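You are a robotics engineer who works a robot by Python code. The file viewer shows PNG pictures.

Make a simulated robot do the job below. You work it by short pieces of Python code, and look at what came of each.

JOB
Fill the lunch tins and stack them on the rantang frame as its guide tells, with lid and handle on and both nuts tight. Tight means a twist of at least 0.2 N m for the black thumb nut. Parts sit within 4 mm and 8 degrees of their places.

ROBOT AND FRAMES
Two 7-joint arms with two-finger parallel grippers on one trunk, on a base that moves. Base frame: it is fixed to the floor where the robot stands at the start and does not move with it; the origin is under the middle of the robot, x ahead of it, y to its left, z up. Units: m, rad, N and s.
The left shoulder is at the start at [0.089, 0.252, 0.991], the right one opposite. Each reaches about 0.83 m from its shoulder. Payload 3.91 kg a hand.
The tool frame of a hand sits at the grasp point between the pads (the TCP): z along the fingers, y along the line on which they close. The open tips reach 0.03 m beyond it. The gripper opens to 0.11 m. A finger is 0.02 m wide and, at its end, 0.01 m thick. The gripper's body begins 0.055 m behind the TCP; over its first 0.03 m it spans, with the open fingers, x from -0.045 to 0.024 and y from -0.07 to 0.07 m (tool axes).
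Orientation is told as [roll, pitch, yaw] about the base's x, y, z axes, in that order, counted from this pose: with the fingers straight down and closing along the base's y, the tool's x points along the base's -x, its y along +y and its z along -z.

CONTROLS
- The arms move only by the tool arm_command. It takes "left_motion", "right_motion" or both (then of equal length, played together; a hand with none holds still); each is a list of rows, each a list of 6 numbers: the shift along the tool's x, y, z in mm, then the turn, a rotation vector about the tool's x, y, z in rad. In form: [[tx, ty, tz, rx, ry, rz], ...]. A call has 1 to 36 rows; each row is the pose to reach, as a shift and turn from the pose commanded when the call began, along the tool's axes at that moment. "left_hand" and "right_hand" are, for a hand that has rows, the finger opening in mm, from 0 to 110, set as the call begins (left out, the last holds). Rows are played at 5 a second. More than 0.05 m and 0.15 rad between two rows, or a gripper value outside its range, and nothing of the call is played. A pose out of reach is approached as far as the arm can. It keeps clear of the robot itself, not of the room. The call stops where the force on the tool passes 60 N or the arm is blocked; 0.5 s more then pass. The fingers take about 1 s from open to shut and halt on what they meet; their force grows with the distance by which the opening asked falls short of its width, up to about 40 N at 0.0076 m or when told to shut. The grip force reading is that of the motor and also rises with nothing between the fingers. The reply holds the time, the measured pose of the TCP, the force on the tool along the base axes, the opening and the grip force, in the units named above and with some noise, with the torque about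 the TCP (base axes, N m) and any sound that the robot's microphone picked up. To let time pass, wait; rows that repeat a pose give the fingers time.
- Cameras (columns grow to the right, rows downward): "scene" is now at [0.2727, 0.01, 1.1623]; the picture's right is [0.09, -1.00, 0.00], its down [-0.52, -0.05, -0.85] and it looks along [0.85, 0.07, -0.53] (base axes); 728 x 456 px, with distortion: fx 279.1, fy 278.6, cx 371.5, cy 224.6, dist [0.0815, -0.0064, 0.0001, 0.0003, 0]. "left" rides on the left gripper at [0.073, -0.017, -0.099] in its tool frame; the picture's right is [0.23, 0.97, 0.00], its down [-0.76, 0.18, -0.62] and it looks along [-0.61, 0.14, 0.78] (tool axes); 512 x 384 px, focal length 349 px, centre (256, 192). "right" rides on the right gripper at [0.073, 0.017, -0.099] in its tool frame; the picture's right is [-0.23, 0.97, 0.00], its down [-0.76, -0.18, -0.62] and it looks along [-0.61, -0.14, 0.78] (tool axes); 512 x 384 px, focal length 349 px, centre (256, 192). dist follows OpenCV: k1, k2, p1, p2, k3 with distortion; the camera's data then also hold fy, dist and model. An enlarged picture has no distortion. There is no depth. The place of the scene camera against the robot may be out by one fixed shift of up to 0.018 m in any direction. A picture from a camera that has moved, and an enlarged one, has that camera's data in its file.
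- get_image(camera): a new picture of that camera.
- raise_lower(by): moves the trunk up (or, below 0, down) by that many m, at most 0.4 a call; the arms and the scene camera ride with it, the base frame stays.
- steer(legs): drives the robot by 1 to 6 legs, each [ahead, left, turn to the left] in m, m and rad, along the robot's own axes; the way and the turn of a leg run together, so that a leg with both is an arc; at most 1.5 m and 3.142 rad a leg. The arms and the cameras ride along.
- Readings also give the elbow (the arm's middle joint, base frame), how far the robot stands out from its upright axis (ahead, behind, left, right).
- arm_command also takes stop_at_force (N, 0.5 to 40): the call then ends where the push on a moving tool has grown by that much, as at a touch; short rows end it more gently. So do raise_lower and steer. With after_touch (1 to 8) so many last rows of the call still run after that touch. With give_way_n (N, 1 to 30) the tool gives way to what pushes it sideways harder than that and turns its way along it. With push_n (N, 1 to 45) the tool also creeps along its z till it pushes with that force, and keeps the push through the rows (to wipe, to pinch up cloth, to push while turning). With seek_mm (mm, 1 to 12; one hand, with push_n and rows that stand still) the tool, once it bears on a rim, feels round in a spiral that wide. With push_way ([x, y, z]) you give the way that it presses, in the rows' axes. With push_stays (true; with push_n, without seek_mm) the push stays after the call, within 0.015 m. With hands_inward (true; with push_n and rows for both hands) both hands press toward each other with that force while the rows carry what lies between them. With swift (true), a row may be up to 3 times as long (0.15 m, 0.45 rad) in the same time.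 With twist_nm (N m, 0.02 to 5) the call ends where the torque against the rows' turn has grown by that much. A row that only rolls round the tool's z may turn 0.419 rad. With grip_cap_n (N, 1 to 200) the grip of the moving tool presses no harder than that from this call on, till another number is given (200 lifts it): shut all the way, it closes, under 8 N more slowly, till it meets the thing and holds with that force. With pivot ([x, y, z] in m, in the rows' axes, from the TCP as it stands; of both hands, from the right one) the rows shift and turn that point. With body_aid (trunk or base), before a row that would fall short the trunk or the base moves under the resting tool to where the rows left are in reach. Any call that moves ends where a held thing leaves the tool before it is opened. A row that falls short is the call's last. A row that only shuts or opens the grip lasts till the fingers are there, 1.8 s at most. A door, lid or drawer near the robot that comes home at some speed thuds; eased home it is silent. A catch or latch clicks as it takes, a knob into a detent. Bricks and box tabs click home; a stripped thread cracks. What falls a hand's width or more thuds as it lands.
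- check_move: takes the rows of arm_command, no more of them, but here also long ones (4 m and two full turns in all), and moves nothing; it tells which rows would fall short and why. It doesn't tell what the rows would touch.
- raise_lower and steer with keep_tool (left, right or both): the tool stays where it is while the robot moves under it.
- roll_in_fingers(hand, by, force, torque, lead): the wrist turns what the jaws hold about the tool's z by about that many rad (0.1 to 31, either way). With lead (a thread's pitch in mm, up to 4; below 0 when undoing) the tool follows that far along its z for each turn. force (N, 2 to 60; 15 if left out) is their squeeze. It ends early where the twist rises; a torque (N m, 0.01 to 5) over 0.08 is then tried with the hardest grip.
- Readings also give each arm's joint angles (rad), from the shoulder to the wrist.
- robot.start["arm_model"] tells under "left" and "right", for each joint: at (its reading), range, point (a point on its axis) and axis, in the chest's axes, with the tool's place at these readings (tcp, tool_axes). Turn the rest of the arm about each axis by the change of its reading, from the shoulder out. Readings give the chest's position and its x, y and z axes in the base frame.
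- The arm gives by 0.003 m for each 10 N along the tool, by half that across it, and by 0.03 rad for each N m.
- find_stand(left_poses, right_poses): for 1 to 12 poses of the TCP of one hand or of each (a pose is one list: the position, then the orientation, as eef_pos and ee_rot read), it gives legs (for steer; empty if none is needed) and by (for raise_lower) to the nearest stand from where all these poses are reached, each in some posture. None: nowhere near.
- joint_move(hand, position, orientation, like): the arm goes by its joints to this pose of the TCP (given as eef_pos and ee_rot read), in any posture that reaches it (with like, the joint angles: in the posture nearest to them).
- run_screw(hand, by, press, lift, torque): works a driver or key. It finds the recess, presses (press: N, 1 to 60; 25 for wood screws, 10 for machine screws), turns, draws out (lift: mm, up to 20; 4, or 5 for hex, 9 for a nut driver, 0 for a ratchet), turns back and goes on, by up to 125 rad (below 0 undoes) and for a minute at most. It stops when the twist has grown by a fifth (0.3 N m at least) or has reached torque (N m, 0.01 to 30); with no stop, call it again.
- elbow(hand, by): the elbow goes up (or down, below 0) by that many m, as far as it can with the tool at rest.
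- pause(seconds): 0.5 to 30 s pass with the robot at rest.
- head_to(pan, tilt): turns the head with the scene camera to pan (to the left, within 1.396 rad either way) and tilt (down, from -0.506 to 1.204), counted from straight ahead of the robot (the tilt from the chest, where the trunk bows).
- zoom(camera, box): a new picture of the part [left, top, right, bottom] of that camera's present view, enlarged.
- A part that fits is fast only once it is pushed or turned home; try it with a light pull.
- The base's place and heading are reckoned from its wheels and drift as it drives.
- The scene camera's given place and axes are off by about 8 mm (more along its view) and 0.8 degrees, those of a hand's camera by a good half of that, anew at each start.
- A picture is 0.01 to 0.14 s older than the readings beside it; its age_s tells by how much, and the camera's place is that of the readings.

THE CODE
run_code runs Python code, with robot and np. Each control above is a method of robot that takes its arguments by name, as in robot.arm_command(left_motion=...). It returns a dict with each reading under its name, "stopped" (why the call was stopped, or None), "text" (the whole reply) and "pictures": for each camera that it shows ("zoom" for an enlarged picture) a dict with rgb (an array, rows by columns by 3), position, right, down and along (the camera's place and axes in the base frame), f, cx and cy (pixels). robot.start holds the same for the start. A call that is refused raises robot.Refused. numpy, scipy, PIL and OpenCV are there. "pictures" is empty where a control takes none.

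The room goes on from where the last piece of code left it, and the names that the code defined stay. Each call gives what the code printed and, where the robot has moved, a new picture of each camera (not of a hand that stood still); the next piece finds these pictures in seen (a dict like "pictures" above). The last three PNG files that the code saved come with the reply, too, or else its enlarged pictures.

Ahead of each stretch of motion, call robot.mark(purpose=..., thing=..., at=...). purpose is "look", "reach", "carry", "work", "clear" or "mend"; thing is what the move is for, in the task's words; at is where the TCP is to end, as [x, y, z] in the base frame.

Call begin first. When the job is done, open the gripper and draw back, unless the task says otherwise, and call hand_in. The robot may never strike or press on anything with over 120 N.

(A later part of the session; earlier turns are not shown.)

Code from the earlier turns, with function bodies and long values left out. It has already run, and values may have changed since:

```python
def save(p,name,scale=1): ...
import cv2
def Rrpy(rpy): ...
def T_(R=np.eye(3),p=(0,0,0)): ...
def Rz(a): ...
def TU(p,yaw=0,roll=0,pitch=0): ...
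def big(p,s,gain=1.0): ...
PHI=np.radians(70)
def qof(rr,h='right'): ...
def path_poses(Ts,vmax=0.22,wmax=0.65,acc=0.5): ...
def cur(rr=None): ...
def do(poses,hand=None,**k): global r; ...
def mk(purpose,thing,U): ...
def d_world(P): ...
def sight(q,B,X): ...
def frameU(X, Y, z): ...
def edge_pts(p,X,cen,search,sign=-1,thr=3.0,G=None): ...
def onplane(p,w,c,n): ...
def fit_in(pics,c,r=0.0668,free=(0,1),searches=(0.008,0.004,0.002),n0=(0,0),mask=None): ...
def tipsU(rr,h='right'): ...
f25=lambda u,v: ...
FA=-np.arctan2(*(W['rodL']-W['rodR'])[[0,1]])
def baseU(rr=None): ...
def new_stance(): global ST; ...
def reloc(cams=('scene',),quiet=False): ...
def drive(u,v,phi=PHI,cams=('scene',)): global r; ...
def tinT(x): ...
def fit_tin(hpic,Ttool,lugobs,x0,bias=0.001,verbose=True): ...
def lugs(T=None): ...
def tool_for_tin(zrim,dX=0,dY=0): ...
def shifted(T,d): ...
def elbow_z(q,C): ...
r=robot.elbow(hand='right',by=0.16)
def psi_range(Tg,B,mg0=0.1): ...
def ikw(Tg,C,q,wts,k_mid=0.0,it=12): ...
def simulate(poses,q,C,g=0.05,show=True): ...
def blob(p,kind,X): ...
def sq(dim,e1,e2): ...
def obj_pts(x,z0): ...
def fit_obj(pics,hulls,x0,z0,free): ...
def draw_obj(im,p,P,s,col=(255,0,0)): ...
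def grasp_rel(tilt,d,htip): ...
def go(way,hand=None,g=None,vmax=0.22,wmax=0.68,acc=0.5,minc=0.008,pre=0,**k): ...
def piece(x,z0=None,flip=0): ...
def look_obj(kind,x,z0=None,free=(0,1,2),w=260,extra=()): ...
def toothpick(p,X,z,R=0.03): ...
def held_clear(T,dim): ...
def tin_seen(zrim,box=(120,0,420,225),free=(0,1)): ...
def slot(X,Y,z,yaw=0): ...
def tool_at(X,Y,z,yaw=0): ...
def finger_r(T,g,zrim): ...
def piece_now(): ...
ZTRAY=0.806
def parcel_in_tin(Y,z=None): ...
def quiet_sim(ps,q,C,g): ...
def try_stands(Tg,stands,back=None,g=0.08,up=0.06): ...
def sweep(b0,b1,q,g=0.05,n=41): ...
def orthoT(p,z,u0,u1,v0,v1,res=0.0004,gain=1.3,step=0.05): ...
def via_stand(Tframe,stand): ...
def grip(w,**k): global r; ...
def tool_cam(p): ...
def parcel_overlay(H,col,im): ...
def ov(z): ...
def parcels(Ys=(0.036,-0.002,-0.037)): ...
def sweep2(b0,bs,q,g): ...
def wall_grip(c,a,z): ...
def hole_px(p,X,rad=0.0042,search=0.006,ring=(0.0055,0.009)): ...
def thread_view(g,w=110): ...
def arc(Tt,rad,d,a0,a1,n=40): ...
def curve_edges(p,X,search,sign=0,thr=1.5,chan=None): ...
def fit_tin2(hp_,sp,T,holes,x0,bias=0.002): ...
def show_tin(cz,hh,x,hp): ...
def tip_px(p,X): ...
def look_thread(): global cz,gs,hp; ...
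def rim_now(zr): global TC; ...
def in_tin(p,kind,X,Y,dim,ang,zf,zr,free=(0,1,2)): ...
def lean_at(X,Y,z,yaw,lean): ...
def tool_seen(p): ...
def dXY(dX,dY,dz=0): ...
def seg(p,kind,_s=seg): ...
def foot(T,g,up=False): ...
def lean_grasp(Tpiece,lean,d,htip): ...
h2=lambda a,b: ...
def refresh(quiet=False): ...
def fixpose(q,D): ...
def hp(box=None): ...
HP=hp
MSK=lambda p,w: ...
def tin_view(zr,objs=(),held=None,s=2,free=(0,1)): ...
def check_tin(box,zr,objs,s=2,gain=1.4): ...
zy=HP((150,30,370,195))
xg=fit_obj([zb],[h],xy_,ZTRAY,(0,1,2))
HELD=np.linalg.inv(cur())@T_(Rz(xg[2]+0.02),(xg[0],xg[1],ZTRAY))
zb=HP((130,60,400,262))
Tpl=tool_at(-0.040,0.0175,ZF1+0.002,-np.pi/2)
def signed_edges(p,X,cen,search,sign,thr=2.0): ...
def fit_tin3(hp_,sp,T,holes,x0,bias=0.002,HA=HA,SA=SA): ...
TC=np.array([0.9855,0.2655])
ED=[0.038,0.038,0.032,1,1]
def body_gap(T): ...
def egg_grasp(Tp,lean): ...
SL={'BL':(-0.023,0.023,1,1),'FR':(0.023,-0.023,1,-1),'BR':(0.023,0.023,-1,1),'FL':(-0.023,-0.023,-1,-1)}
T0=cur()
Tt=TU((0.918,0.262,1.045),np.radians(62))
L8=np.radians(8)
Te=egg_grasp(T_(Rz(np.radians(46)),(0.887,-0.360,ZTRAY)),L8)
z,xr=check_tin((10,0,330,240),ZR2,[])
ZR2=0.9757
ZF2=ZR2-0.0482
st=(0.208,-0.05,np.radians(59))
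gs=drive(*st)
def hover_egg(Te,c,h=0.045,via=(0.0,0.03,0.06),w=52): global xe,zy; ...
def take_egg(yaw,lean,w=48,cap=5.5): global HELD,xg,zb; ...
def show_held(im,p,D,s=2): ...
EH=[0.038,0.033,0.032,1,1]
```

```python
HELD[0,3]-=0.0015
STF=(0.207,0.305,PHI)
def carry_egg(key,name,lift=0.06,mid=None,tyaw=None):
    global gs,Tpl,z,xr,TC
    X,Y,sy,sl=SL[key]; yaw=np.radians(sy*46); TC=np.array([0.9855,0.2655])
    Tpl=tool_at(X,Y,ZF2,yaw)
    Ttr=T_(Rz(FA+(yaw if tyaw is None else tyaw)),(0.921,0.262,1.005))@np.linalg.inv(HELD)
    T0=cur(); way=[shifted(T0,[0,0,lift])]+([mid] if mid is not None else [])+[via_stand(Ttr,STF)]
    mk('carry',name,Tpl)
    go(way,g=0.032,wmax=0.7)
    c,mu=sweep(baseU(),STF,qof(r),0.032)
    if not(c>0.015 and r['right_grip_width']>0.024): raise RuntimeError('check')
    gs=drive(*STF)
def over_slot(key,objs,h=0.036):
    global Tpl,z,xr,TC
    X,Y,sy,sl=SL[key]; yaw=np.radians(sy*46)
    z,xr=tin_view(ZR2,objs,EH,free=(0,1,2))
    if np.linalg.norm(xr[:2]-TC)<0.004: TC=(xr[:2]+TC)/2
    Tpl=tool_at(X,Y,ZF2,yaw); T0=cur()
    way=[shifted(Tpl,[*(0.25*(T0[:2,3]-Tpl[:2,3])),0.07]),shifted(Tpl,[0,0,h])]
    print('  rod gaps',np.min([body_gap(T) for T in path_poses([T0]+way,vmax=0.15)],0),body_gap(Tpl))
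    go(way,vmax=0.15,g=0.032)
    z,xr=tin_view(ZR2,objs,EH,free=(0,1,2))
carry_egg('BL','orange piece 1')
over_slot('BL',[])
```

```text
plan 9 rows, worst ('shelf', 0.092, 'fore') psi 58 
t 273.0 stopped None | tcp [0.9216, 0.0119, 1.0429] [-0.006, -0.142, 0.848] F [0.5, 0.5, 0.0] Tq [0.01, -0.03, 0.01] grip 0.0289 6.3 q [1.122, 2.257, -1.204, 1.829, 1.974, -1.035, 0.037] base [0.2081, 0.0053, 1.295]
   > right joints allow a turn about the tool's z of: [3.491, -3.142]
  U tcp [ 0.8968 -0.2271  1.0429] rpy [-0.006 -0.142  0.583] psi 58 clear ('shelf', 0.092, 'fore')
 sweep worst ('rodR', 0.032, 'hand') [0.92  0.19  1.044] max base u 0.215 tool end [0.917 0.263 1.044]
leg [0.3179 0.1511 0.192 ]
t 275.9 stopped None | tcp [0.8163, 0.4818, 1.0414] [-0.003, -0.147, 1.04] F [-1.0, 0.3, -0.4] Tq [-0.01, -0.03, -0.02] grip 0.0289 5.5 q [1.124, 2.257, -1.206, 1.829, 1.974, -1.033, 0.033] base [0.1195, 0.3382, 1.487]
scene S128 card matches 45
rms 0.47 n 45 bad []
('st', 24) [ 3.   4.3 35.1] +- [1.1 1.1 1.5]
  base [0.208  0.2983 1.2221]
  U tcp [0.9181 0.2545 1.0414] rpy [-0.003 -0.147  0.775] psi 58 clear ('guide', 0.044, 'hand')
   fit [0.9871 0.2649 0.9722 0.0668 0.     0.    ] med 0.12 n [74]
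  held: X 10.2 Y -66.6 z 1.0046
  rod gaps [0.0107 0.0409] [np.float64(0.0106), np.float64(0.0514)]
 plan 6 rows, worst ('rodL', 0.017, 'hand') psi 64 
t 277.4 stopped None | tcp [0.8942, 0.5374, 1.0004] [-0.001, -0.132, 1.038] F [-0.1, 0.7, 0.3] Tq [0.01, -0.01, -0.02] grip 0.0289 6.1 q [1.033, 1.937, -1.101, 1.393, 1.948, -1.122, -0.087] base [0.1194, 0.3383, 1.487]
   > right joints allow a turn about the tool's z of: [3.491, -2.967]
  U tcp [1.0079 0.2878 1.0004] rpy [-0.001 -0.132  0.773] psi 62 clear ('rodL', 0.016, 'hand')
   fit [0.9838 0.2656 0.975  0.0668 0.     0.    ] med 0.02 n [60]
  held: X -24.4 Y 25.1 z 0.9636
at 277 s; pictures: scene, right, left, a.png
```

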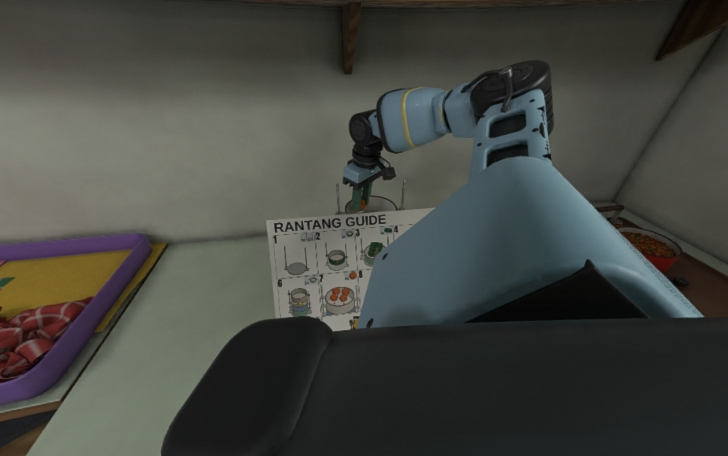

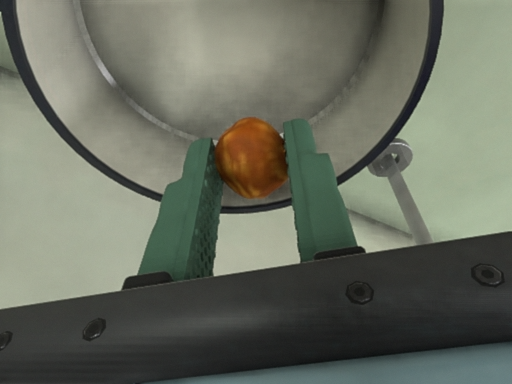

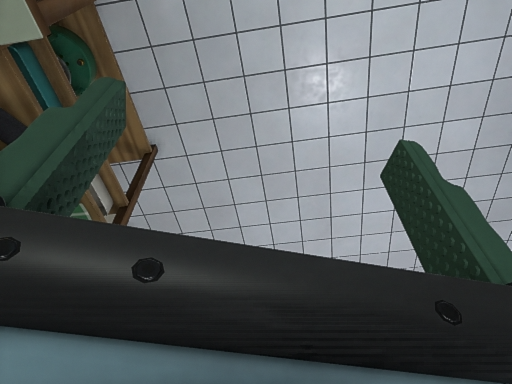

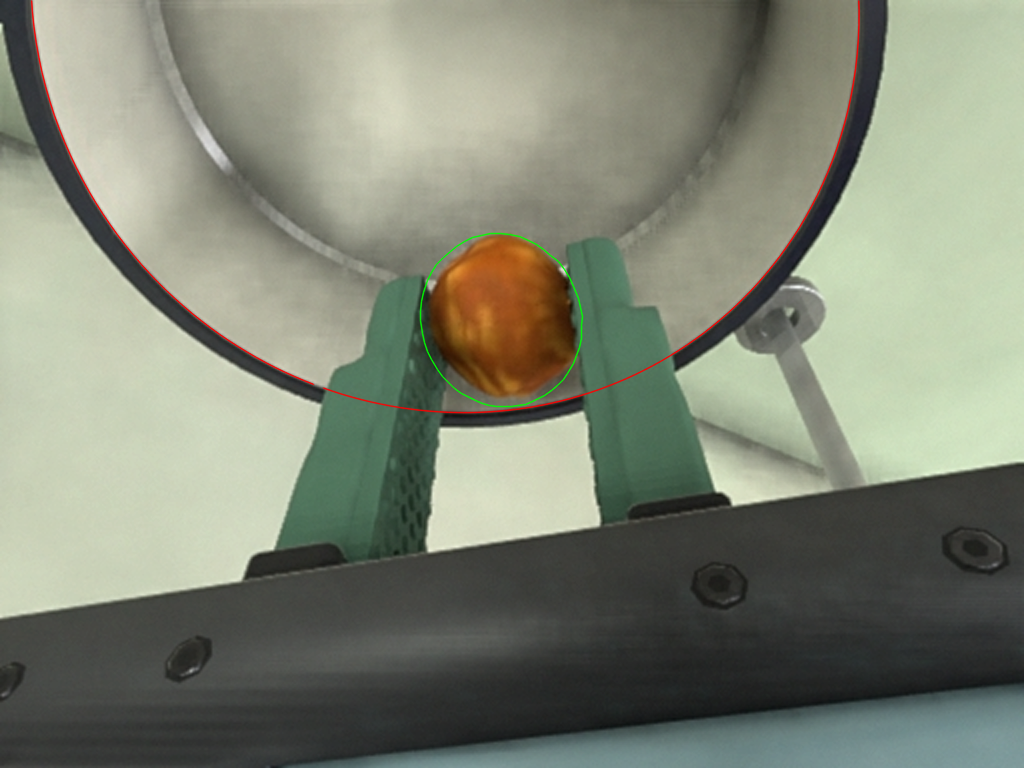

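```python
def set_egg(key,objs):
    global z,xr
    X,Y,sy,sl=SL[key]
    d=np.linalg.inv(T_(Rz(FA),(xr[0],xr[1],0)))@cur()@HELD; dX=X+d[1,3]; dY=Y-d[0,3]; dz=d[2,3]-(xr[2]-0.048); print('  shift',round(dX*1000,1),round(dY*1000,1),'down',round(dz*1000,1))
    dz=np.clip(dz,0.030,0.040); T0=cur()
    zs=list(np.arange(0.005,dz-0.007,0.005))+[dz-0.006,dz-0.003,dz,dz+0.003]
    do([shifted(T0,dXY(dX*min(1,z_/0.008),dY*min(1,z_/0.008),-z_)) for z_ in zs],stop_at_force=1.5)
    z,xr=tin_view(ZR2,objs,EH,free=(0,1,2))
HELD[0,3]+=0.0007
set_egg('BL',[])
```

```text
shift 0.9 -1.6 down 36.5
t 279.6 stopped stopped in row 9 (right hand): the force on the tool changed by as much as was asked; the commanded pose now lies on the row's line, as far along as the tool got | tcp [0.8943, 0.5342, 0.9684] [-0.002, -0.132, 1.042] F [0.1, 0.4, 0.0] Tq [0.0, -0.01, 0.02] grip 0.0289 5.7 q [1.03, 1.909, -1.175, 1.398, 1.951, -1.038, -0.087] base [0.1195, 0.3383, 1.487]
   > right joints allow a turn about the tool's z of: [3.491, -2.967]
   > stopped in row 9 (right hand): the force on the tool changed by as much as was asked; the commanded pose now lies on the row's line, as far along as the tool got
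  U tcp [1.0071 0.2847 0.9684] rpy [-0.002 -0.132  0.777] psi 59 clear ('rodL', 0.016, 'hand')
   fit [0.9853 0.2636 0.976  0.0668 0.     0.    ] med 0.06 n [60]
  held: X -22.7 Y 22.4 z 0.9315
at 280 s; pictures: scene, right, a.png
```

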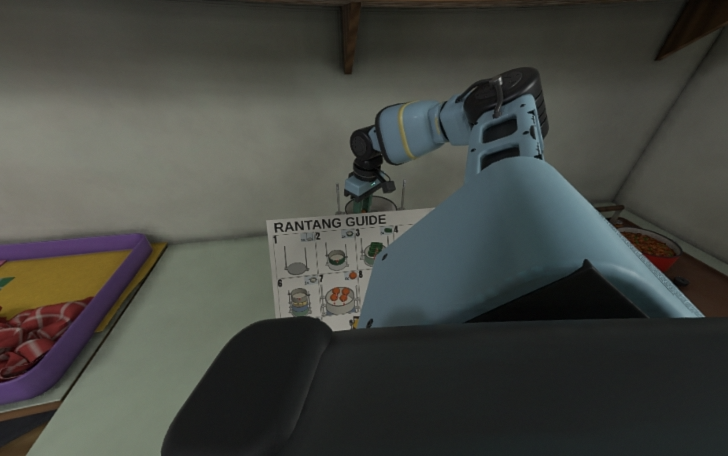

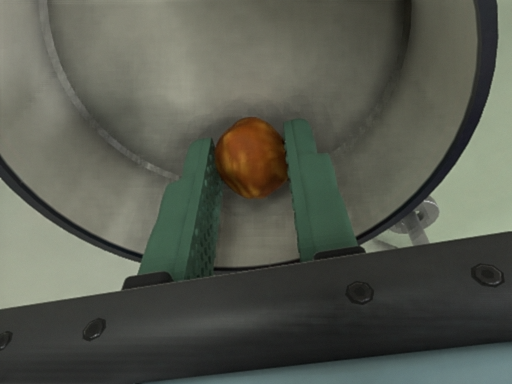

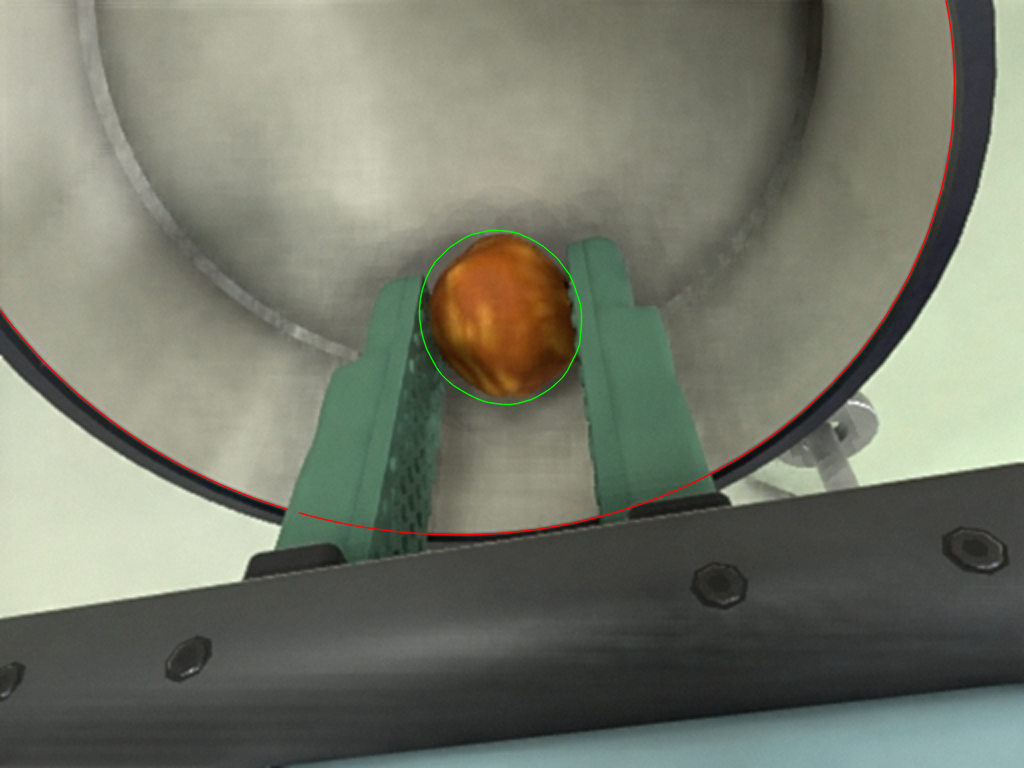

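```python
def leave_egg(name,Tt,w=45):
    T0=cur(); mk('clear',name,Tt)
    way=[shifted(T0,[0,0,0.02]),shifted(T0,[0,0,0.045]),Tt]
    ps=[T0,T0]+path_poses([T0]+way,vmax=0.2,wmax=0.7); print('  rod gaps',np.min([body_gap(T) for T in ps],0),'tips min z over rim',min([ (T@[s*0.01,t*(w/2000+0.012),0.03,1])[2] for T in ps for s in(-1,1) for t in(-1,1) if np.linalg.norm((T@[s*0.01,t*(w/2000+0.012),0.03,1])[:2]-TC)>0.064]+[9]))
    go(way,hand=w,pre=2,g=w/1000,vmax=0.2,wmax=0.7)
Tt=TU((0.92,0.262,1.045),np.radians(44),0,np.radians(4))
leave_egg('orange piece 1',Tt)
z,xr=check_tin((30,20,350,260),ZR2,[(-0.023,0.023,ED,0,0.0482)])
Te=egg_grasp(T_(Rz(np.radians(20)),(0.763,-0.445,ZTRAY)),-L8)
try_stands(Te,[(-0.05,50),(0.0,45),(0.06,42),(0.1,38)],g=0.05)
```

```text
rod gaps [0.012 0.049] tips min z over rim 1.01257857364665
 plan 8 rows, worst ('rodL', 0.016, 'hand') psi 60 
t 281.9 stopped None | tcp [0.8156, 0.4896, 1.0447] [0.0, 0.07, 1.032] F [-0.5, 0.5, -0.8] Tq [-0.02, 0.02, -0.03] grip 0.0453 0.0 q [1.014, 2.145, -1.073, 1.695, 2.004, -1.29, 0.047] base [0.1195, 0.3383, 1.487]
   > right joints allow a turn about the tool's z of: [3.491, -3.142]
  U tcp [0.9195 0.2622 1.0447] rpy [0.    0.07  0.767] psi 59 clear ('guide', 0.056, 'hand')
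   fit [0.9851 0.2651 0.9763 0.0668 0.     0.    ] med 0.18 n [125]
-0.05 50 rows 9 psi 37 -> 62 True margin 0.25 0.25 clear 0.097 q4 1.70 from [ 0.87 -0.33]
0.0 45 rows 9 psi 38 -> 63 True margin 0.32 0.32 clear 0.114 q4 1.57 from [ 0.84 -0.33]
0.06 42 rows 9 psi 38 -> 63 True margin 0.37 0.37 clear 0.120 q4 1.38 from [ 0.82 -0.31]
0.1 38 rows 9 psi 38 -> 64 True margin 0.42 0.43 clear 0.131 q4 1.24 from [ 0.8  -0.31]
at 282 s; pictures: scene, right, a.png
```

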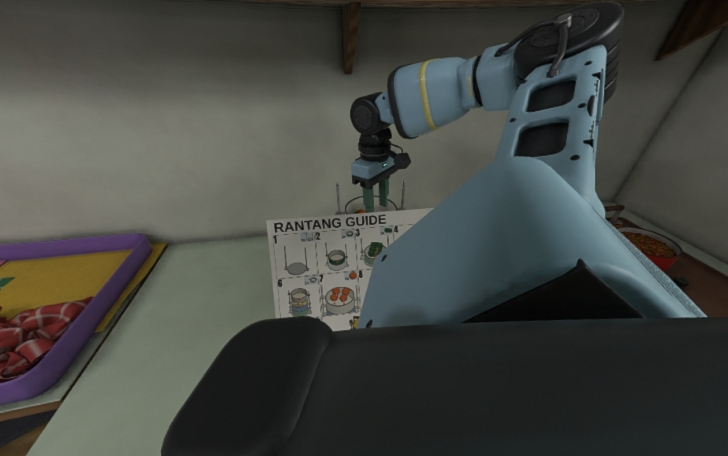

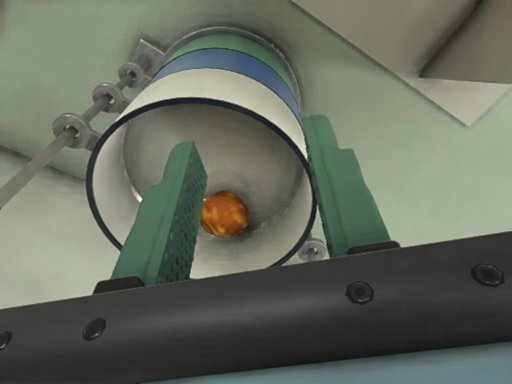

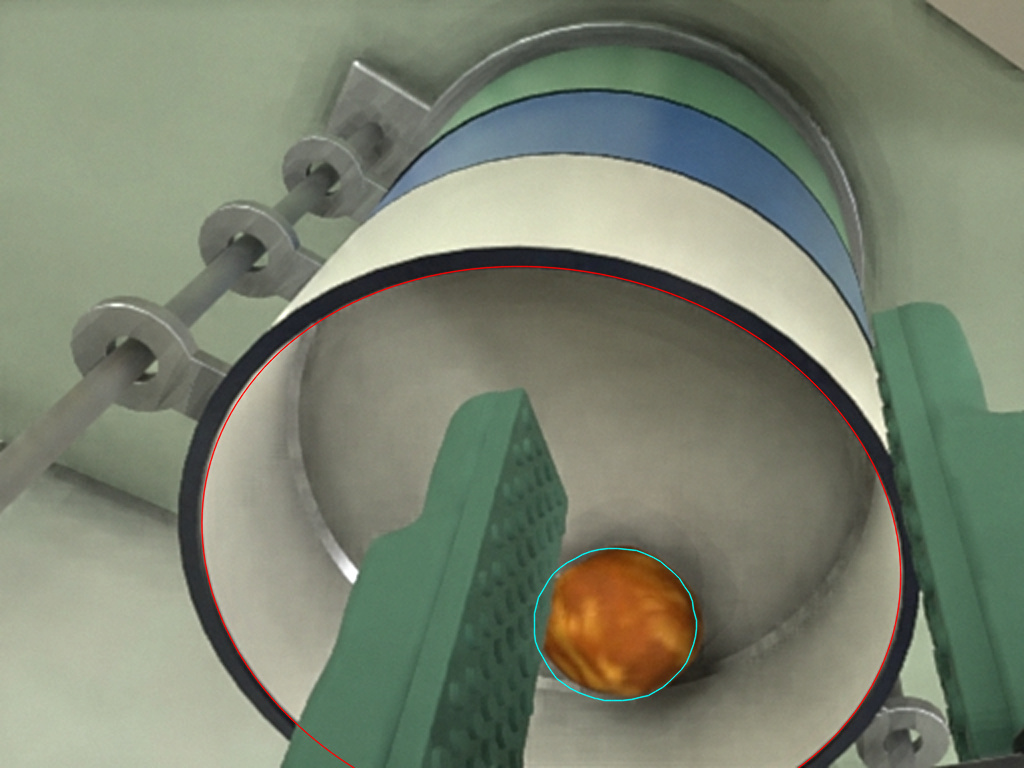

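```python
st=(0.204,0.0,np.radians(45)); c,mu=sweep(baseU(),st,qof(r),0.045)
mk('reach','orange piece 2',Te)
if c>0.015 and mu<0.232:
    gs=drive(*st)
    hover_egg(Te,(0.763,-0.445),via=(0.015,0.03,0.06))
```

```text
sweep worst ('rodR', 0.028, 'hand') [0.922 0.203 1.045] max base u 0.222 tool end [ 0.833 -0.332  1.045]
leg [-0.2559 -0.1581 -0.4368]
t 284.6 stopped None | tcp [0.8886, -0.1071, 1.0435] [0.0, 0.071, 0.592] F [0.0, -0.7, -0.9] Tq [-0.01, 0.01, 0.01] grip 0.0453 0.1 q [1.014, 2.143, -1.073, 1.693, 2.004, -1.29, 0.045] base [0.1947, 0.0554, 1.051]
scene S129 card matches 46
rms 0.55 n 46 bad []
('st', 25) [ 1.   4.2 41.5] +- [0.8 0.9 1.2]
  base [0.2046 0.0075 0.7925]
  U tcp [ 0.8339 -0.3269  1.0435] rpy [0.    0.071 0.334] psi 59 clear ('shelf', 0.118, 'wrist')
 plan 7 rows, worst ('shelf', 0.124, 'wrist') psi 41 
t 286.3 stopped None | tcp [0.8586, -0.2356, 0.8874] [0.002, 0.141, 0.607] F [0.3, -0.1, -0.5] Tq [-0.04, 0.01, -0.01] grip 0.0523 0.0 q [1.129, 2.059, -1.686, 1.571, 2.023, -0.916, -0.253] base [0.1947, 0.0552, 1.051]
   > right joints allow a turn about the tool's z of: [3.665, -2.793]
  U tcp [ 0.772  -0.4435  0.8874] rpy [0.002 0.141 0.349] psi 40 clear ('wall', 0.209, 'fore')
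   obj [ 0.7618 -0.4448 -0.6338  0.0388  0.0367  0.032   1.      1.    ] med 0.3 max 1.0
at 286 s; pictures: scene, right, left, a.png
```

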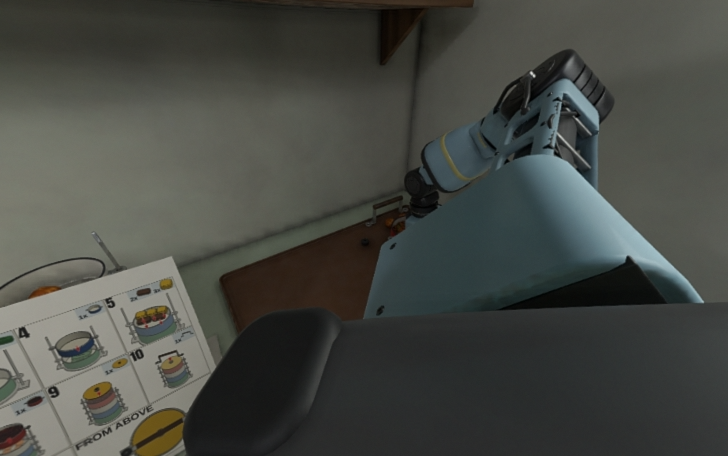

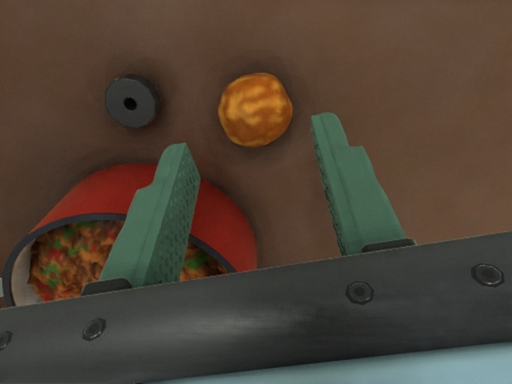

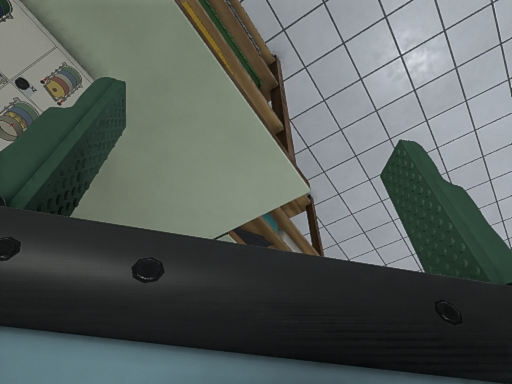

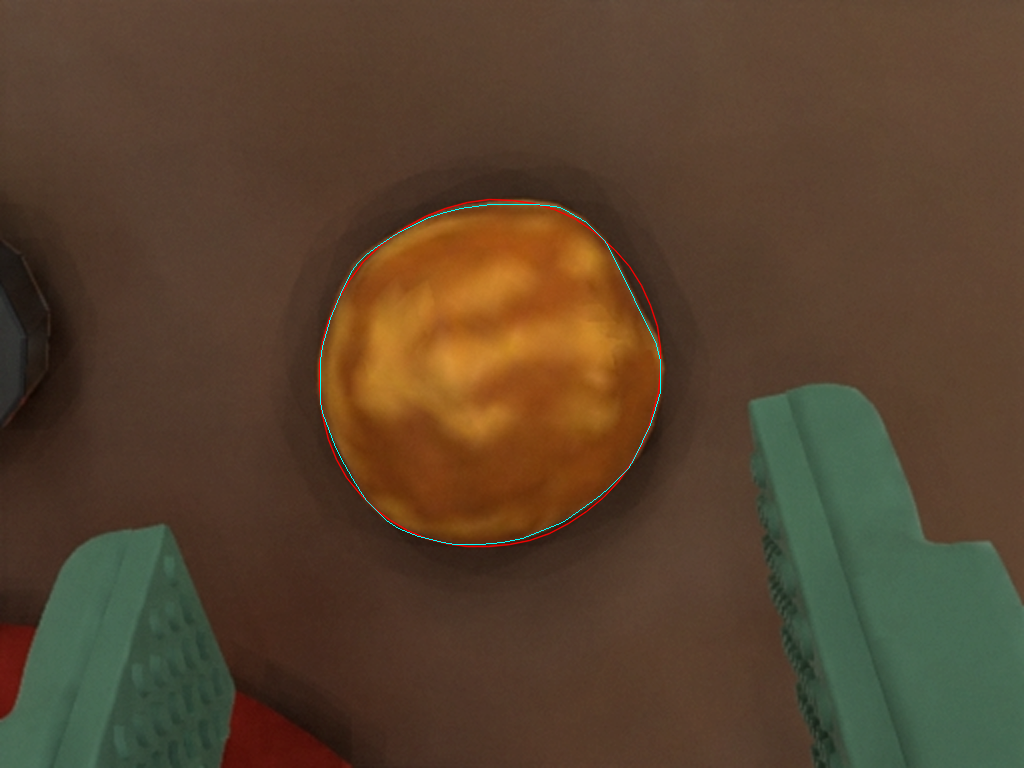

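```python
ZNUT=HP((95,65,175,135)); save(big(ZNUT,2,1.8),'c.png')
def egg_grasp(Tp,lean): return Tp@T_(p=(0,0,0.016))@T_(Rrpy([0,-lean,0]))@T_(p=(0,0,-0.020))
def take_egg(yaw,lean,w=48,cap=5.5):
    global HELD,xg,zb,r
    Tg=egg_grasp(T_(Rz(yaw),(xe[0],xe[1],ZTRAY)),lean)
    go([shifted(Tg,-0.024*Tg[:3,2]),Tg],vmax=0.12,g=0.05,hand=w)
    zb=HP((130,60,400,262)); hl=blob(zb,'orange',[xe[0],xe[1],0.822]); xg=fit_obj([zb],[hl],xe,ZTRAY,(0,1))
    im=big(zb,2,1.3); draw_obj(im,zb,obj_pts(xg,ZTRAY),2); save(im,'a.png')
    H_=np.linalg.inv(cur())@T_(Rz(yaw),(xg[0],xg[1],ZTRAY)); c_=H_@[0,0,0.016,1]; print('centre in tool',c_)
    if abs(c_[1])<0.0035 and abs(c_[0])<0.004:
        grip(0,grip_cap_n=cap)
        if r['right_finger_force']<4: grip(0)
        HELD=H_.copy(); HELD[1,3]=0
        zb=HP((130,60,400,262)); im=big(zb,2,1.3); show_held(im,zb,EH); save(im,'b.png')
take_egg(np.radians(20),-L8)
```

```text
plan 3 rows, worst ('wall', 0.209, 'fore') psi 35 
t 287.3 stopped None | tcp [0.8511, -0.2368, 0.8433] [0.002, 0.139, 0.605] F [-0.1, -0.7, -1.0] Tq [0.03, 0.0, -0.03] grip 0.0482 0.1 q [1.138, 1.977, -1.796, 1.538, 2.035, -0.803, -0.253] base [0.1947, 0.0552, 1.051]
   > right joints allow a turn about the tool's z of: [3.665, -2.793]
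  U tcp [ 0.7645 -0.4427  0.8433] rpy [0.002 0.139 0.347] psi 35 clear ('wall', 0.21, 'fore')
   obj [ 0.7617 -0.4453 -0.6338  0.0388  0.0367  0.032   1.      1.    ] med 0.37 max 1.9
centre in tool [ 0.0005 -0.0015  0.0216  1.    ]
t 288.8 stopped None | tcp [0.8511, -0.2369, 0.8434] [0.0, 0.139, 0.605] F [0.4, 0.3, -0.3] Tq [0.01, -0.03, -0.01] grip 0.0333 6.7 q [1.138, 1.977, -1.796, 1.539, 2.033, -0.801, -0.253] base [0.1947, 0.0552, 1.051]
   > right joints allow a turn about the tool's z of: [3.665, -2.793]
at 289 s; pictures: scene, right, c.png, a.png, b.png
```

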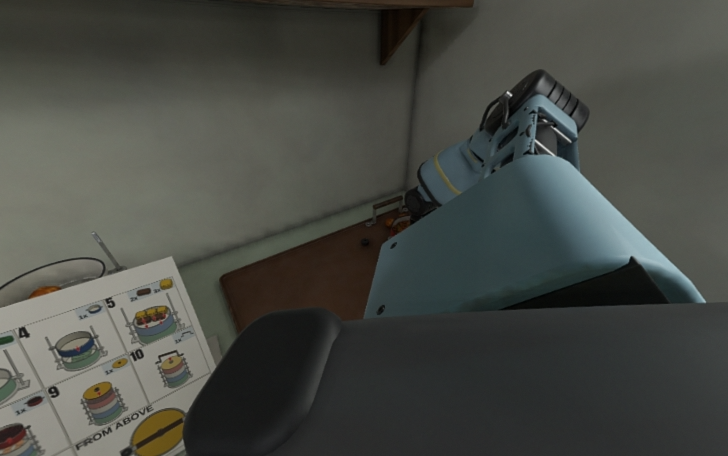

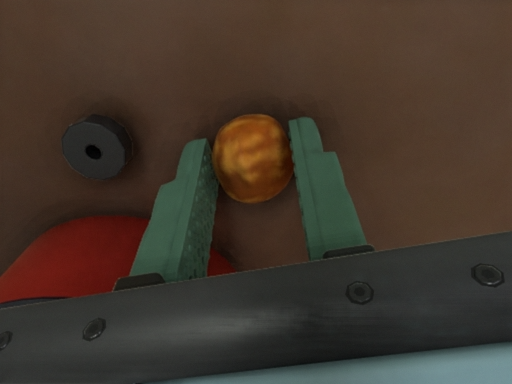

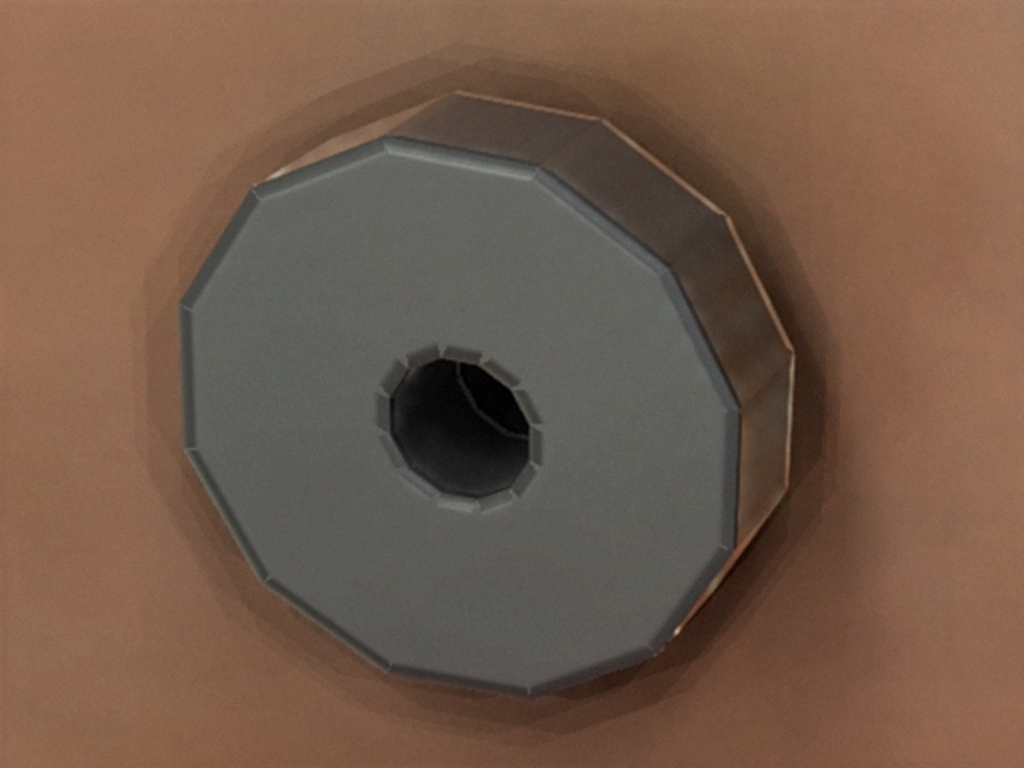

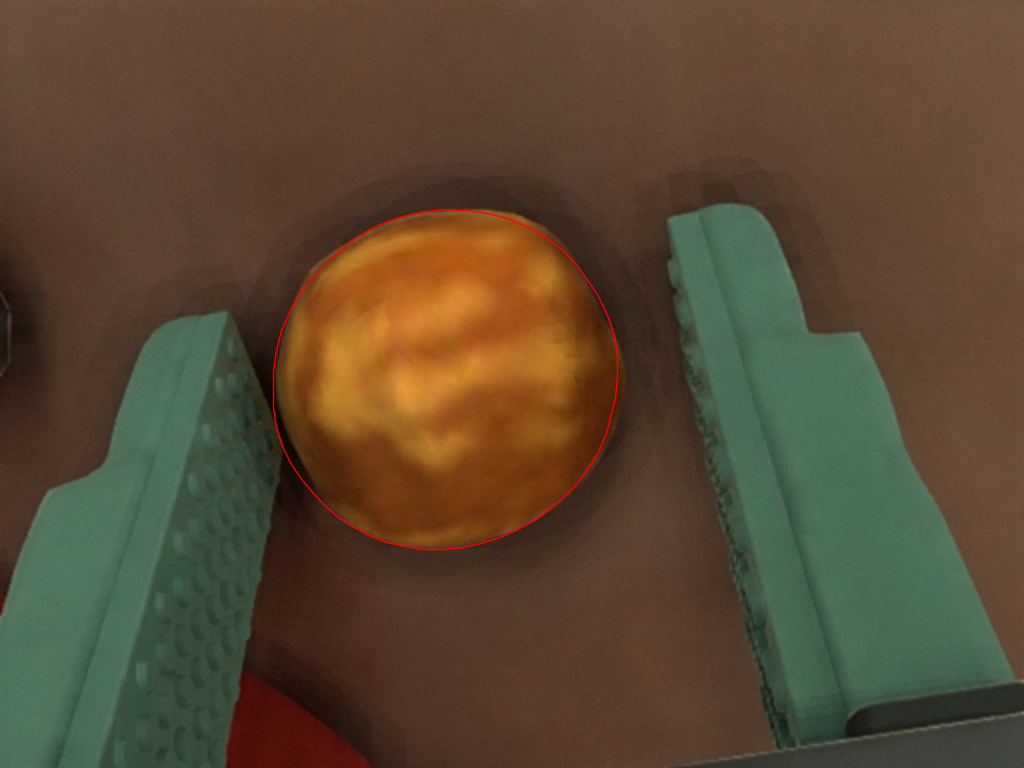

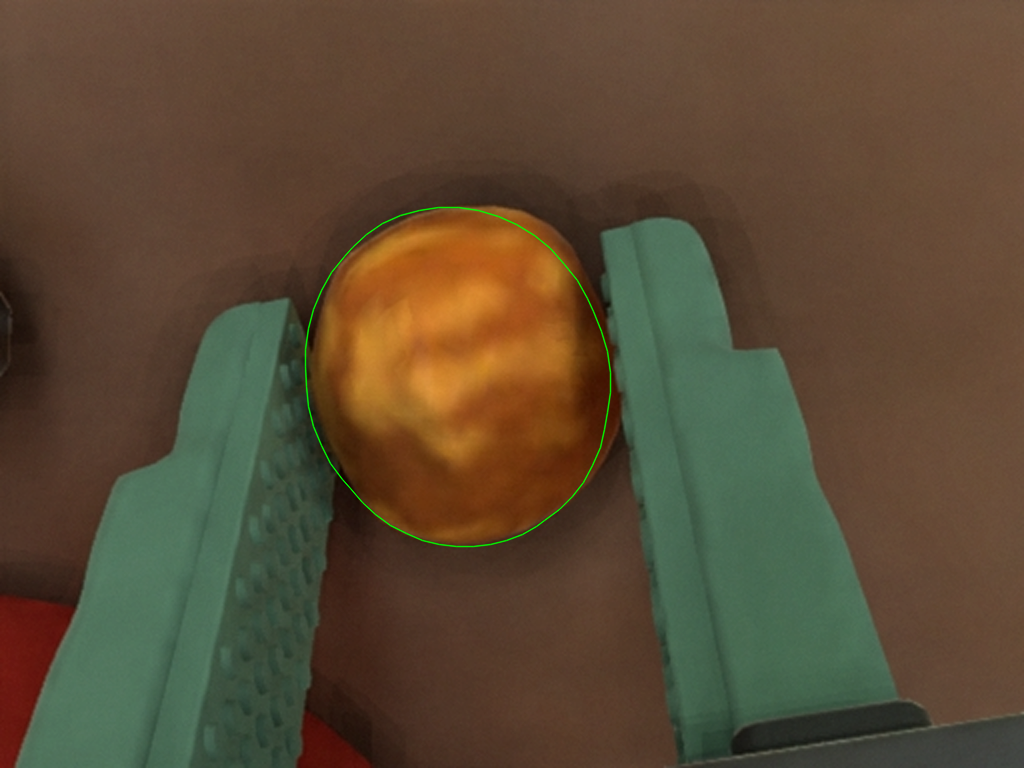

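```python
ZNUT2=HP((55,105,145,185))
EGGS=[(-0.023,0.023,ED,0,0.0482)]
carry_egg('FR','orange piece 2')
over_slot('FR',EGGS)
```

```text
plan 9 rows, worst ('shelf', 0.111, 'fore') psi 60 
t 291.1 stopped None | tcp [0.8931, -0.1071, 1.0404] [0.003, 0.141, 0.607] F [-0.1, -0.2, 0.4] Tq [0.0, 0.0, -0.02] grip 0.0302 5.4 q [0.934, 2.108, -1.018, 1.634, 2.028, -1.347, 0.017] base [0.1947, 0.0552, 1.051]
   > right joints allow a turn about the tool's z of: [3.491, -2.967]
  U tcp [ 0.8382 -0.3281  1.0404] rpy [0.003 0.141 0.349] psi 58 clear ('shelf', 0.111, 'fore')
 sweep worst ('rodR', 0.028, 'hand') [0.925 0.198 1.042] max base u 0.222 tool end [0.921 0.273 1.042]
leg [0.2549 0.1581 0.4292]
t 293.5 stopped None | tcp [0.8224, 0.487, 1.0405] [0.002, 0.14, 1.039] F [-0.1, -0.4, -1.5] Tq [-0.03, 0.0, 0.0] grip 0.0302 5.2 q [0.935, 2.11, -1.019, 1.634, 2.028, -1.347, 0.016] base [0.1248, 0.3353, 1.472]
scene S130 card matches 46
rms 0.39 n 46 bad []
('st', 26) [ 3.3  3.7 40.7] +- [1.  1.1 1.5]
  base [0.2108 0.2947 1.2127]
  U tcp [0.924  0.2625 1.0405] rpy [0.002 0.14  0.78 ] psi 57 clear ('guide', 0.06, 'hand')
   fit [0.984  0.2647 0.9748 0.0668 0.     0.    ] med 0.09 n [51]
  held: X 6.2 Y -62.4 z 1.0032
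  rod gaps [0.0482 0.0125] [np.float64(0.0449), np.float64(0.0124)]
 plan 4 rows, worst ('rodR', 0.019, 'hand') psi 57 
t 294.7 stopped None | tcp [0.8638, 0.481, 1.0016] [0.003, 0.14, 1.039] F [0.4, -0.9, -1.0] Tq [0.0, -0.05, -0.02] grip 0.0302 5.5 q [0.922, 1.995, -1.084, 1.445, 2.005, -1.314, -0.098] base [0.1247, 0.3355, 1.472]
   > right joints allow a turn about the tool's z of: [3.491, -2.967]
  U tcp [0.9625 0.246  1.0016] rpy [0.003 0.14  0.78 ] psi 56 clear ('rodR', 0.019, 'hand')
   fit [0.9833 0.2657 0.976  0.0668 0.     0.    ] med 0.12 n [85]
  held: X 22.6 Y -22.8 z 0.9643
at 295 s; pictures: scene, right, left, a.png
```

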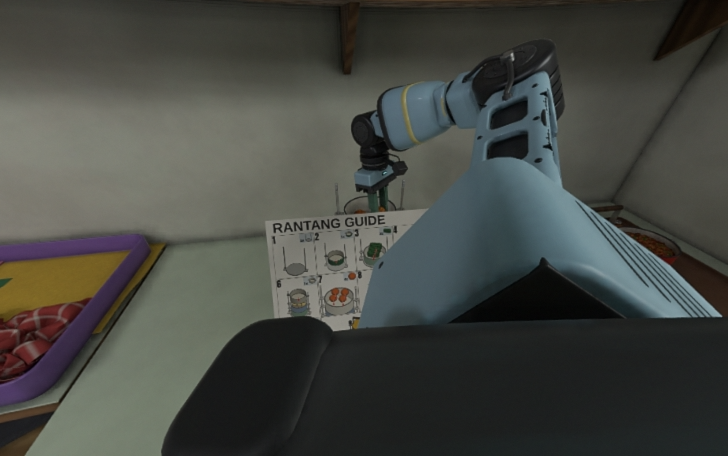

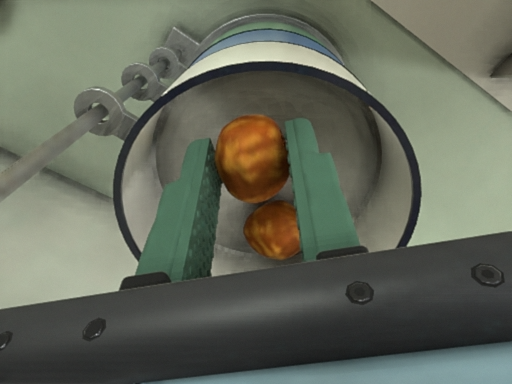

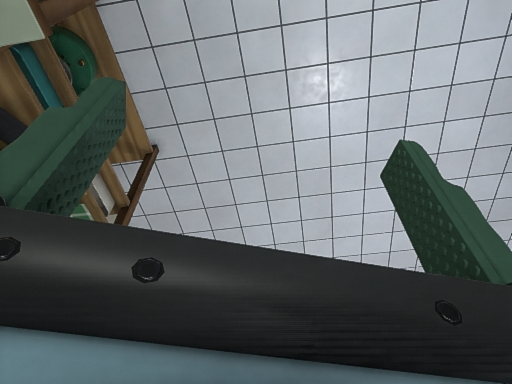

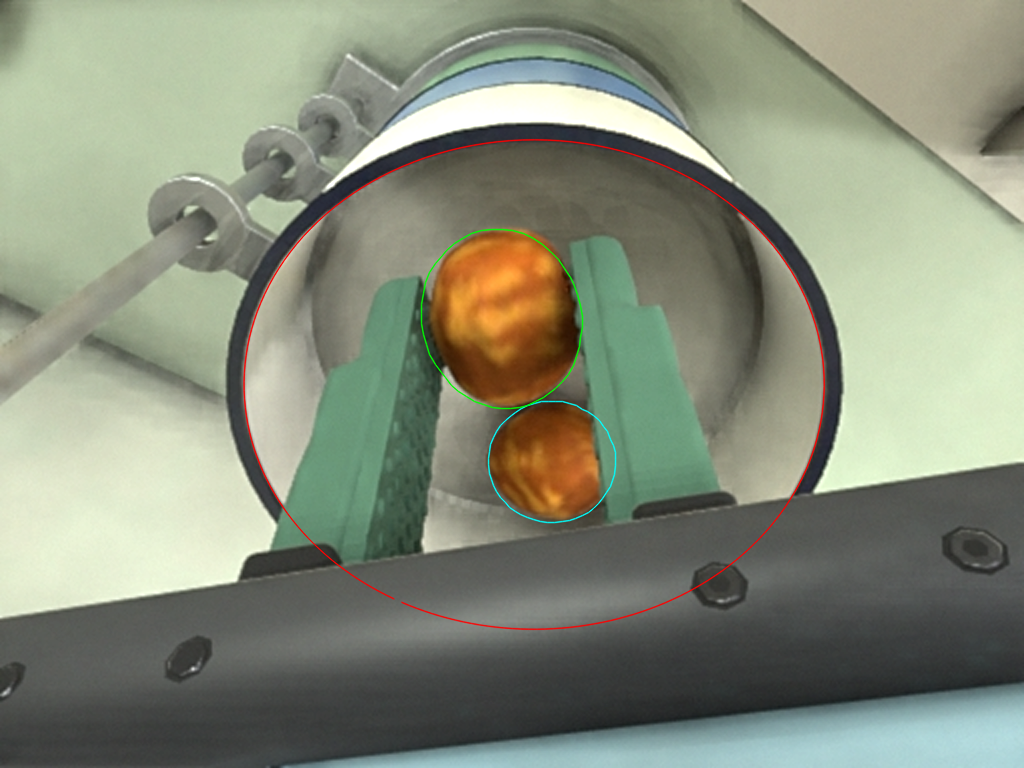

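```python
set_egg('FR',EGGS)
```

```text
shift 0.4 -0.2 down 36.3
t 297.3 stopped stopped in row 9 (right hand): the force on the tool changed by as much as was asked; the commanded pose now lies on the row's line, as far along as the tool got | tcp [0.8634, 0.479, 0.9639] [0.003, 0.14, 1.039] F [0.3, 0.3, -0.1] Tq [0.02, -0.01, 0.01] grip 0.0302 5.3 q [0.915, 1.95, -1.148, 1.438, 1.997, -1.234, -0.096] base [0.1247, 0.3355, 1.472]
   > right joints allow a turn about the tool's z of: [3.491, -2.967]
   > stopped in row 9 (right hand): the force on the tool changed by as much as was asked; the commanded pose now lies on the row's line, as far along as the tool got
  U tcp [0.9616 0.2442 0.9639] rpy [0.003 0.14  0.78 ] psi 54 clear ('rodR', 0.017, 'hand')
   fit [0.9825 0.2644 0.9748 0.0668 0.     0.    ] med 0.16 n [45]
  held: X 23.2 Y -22.9 z 0.9266
at 297 s; pictures: scene, right, a.png
```

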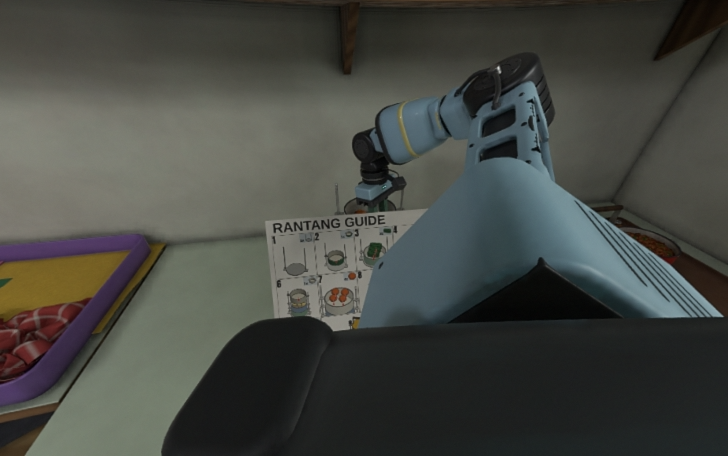

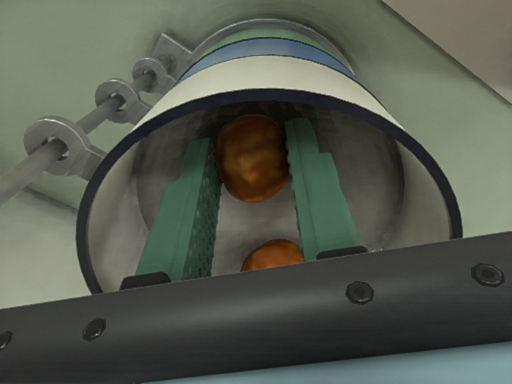

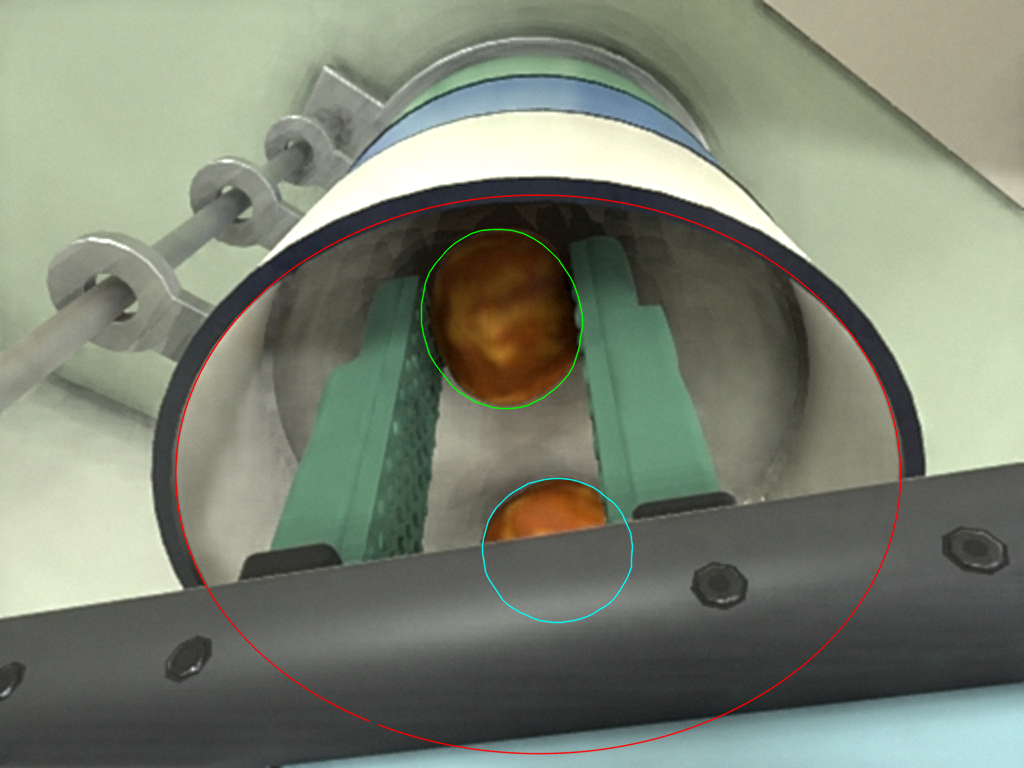

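```python
Tt=TU((0.92,0.262,1.045),np.radians(2),0,np.radians(-2))
leave_egg('orange piece 2',Tt)
EGGS=[(-0.023,0.023,ED,0,0.0482),(0.023,-0.023,ED,0,0.0482)]
z,xr=check_tin((120,50,420,275),ZR2,EGGS)
Te=egg_grasp(T_(Rz(np.radians(-8)),(0.984,-0.493,ZTRAY)),L8)
try_stands(Te,[(-0.28,68),(-0.22,64),(-0.18,60)],g=0.05)
```

```text
rod gaps [0.0454 0.0108] tips min z over rim 1.0086527181238412
 plan 11 rows, worst ('rodR', 0.016, 'hand') psi 54 
t 300.1 stopped None | tcp [0.8199, 0.4847, 1.0464] [-0.002, -0.038, 0.286] F [-0.3, -0.3, 0.1] Tq [0.03, -0.03, 0.02] grip 0.0451 0.0 q [0.901, 2.238, -1.077, 1.763, 2.07, -1.084, 0.759] base [0.1247, 0.3355, 1.472]
   > right joints allow a turn about the tool's z of: [2.793, -3.84]
  U tcp [0.921  0.2609 1.0464] rpy [-0.002 -0.038  0.027] psi 51 clear ('shelf', 0.057, 'fore')
   fit [0.9851 0.2648 0.9746 0.0668 0.     0.    ] med 0.2 n [104]
-0.28 68 rows 10 psi 35 -> 58 True margin 0.32 0.33 clear 0.057 q4 1.32 from [ 0.92 -0.33]
-0.22 64 rows 10 psi 36 -> 58 True margin 0.33 0.35 clear 0.061 q4 1.22 from [ 0.92 -0.32]
-0.18 60 rows 10 psi 36 -> 58 True margin 0.34 0.37 clear 0.067 q4 1.13 from [ 0.91 -0.33]
at 300 s; pictures: scene, right, a.png
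```

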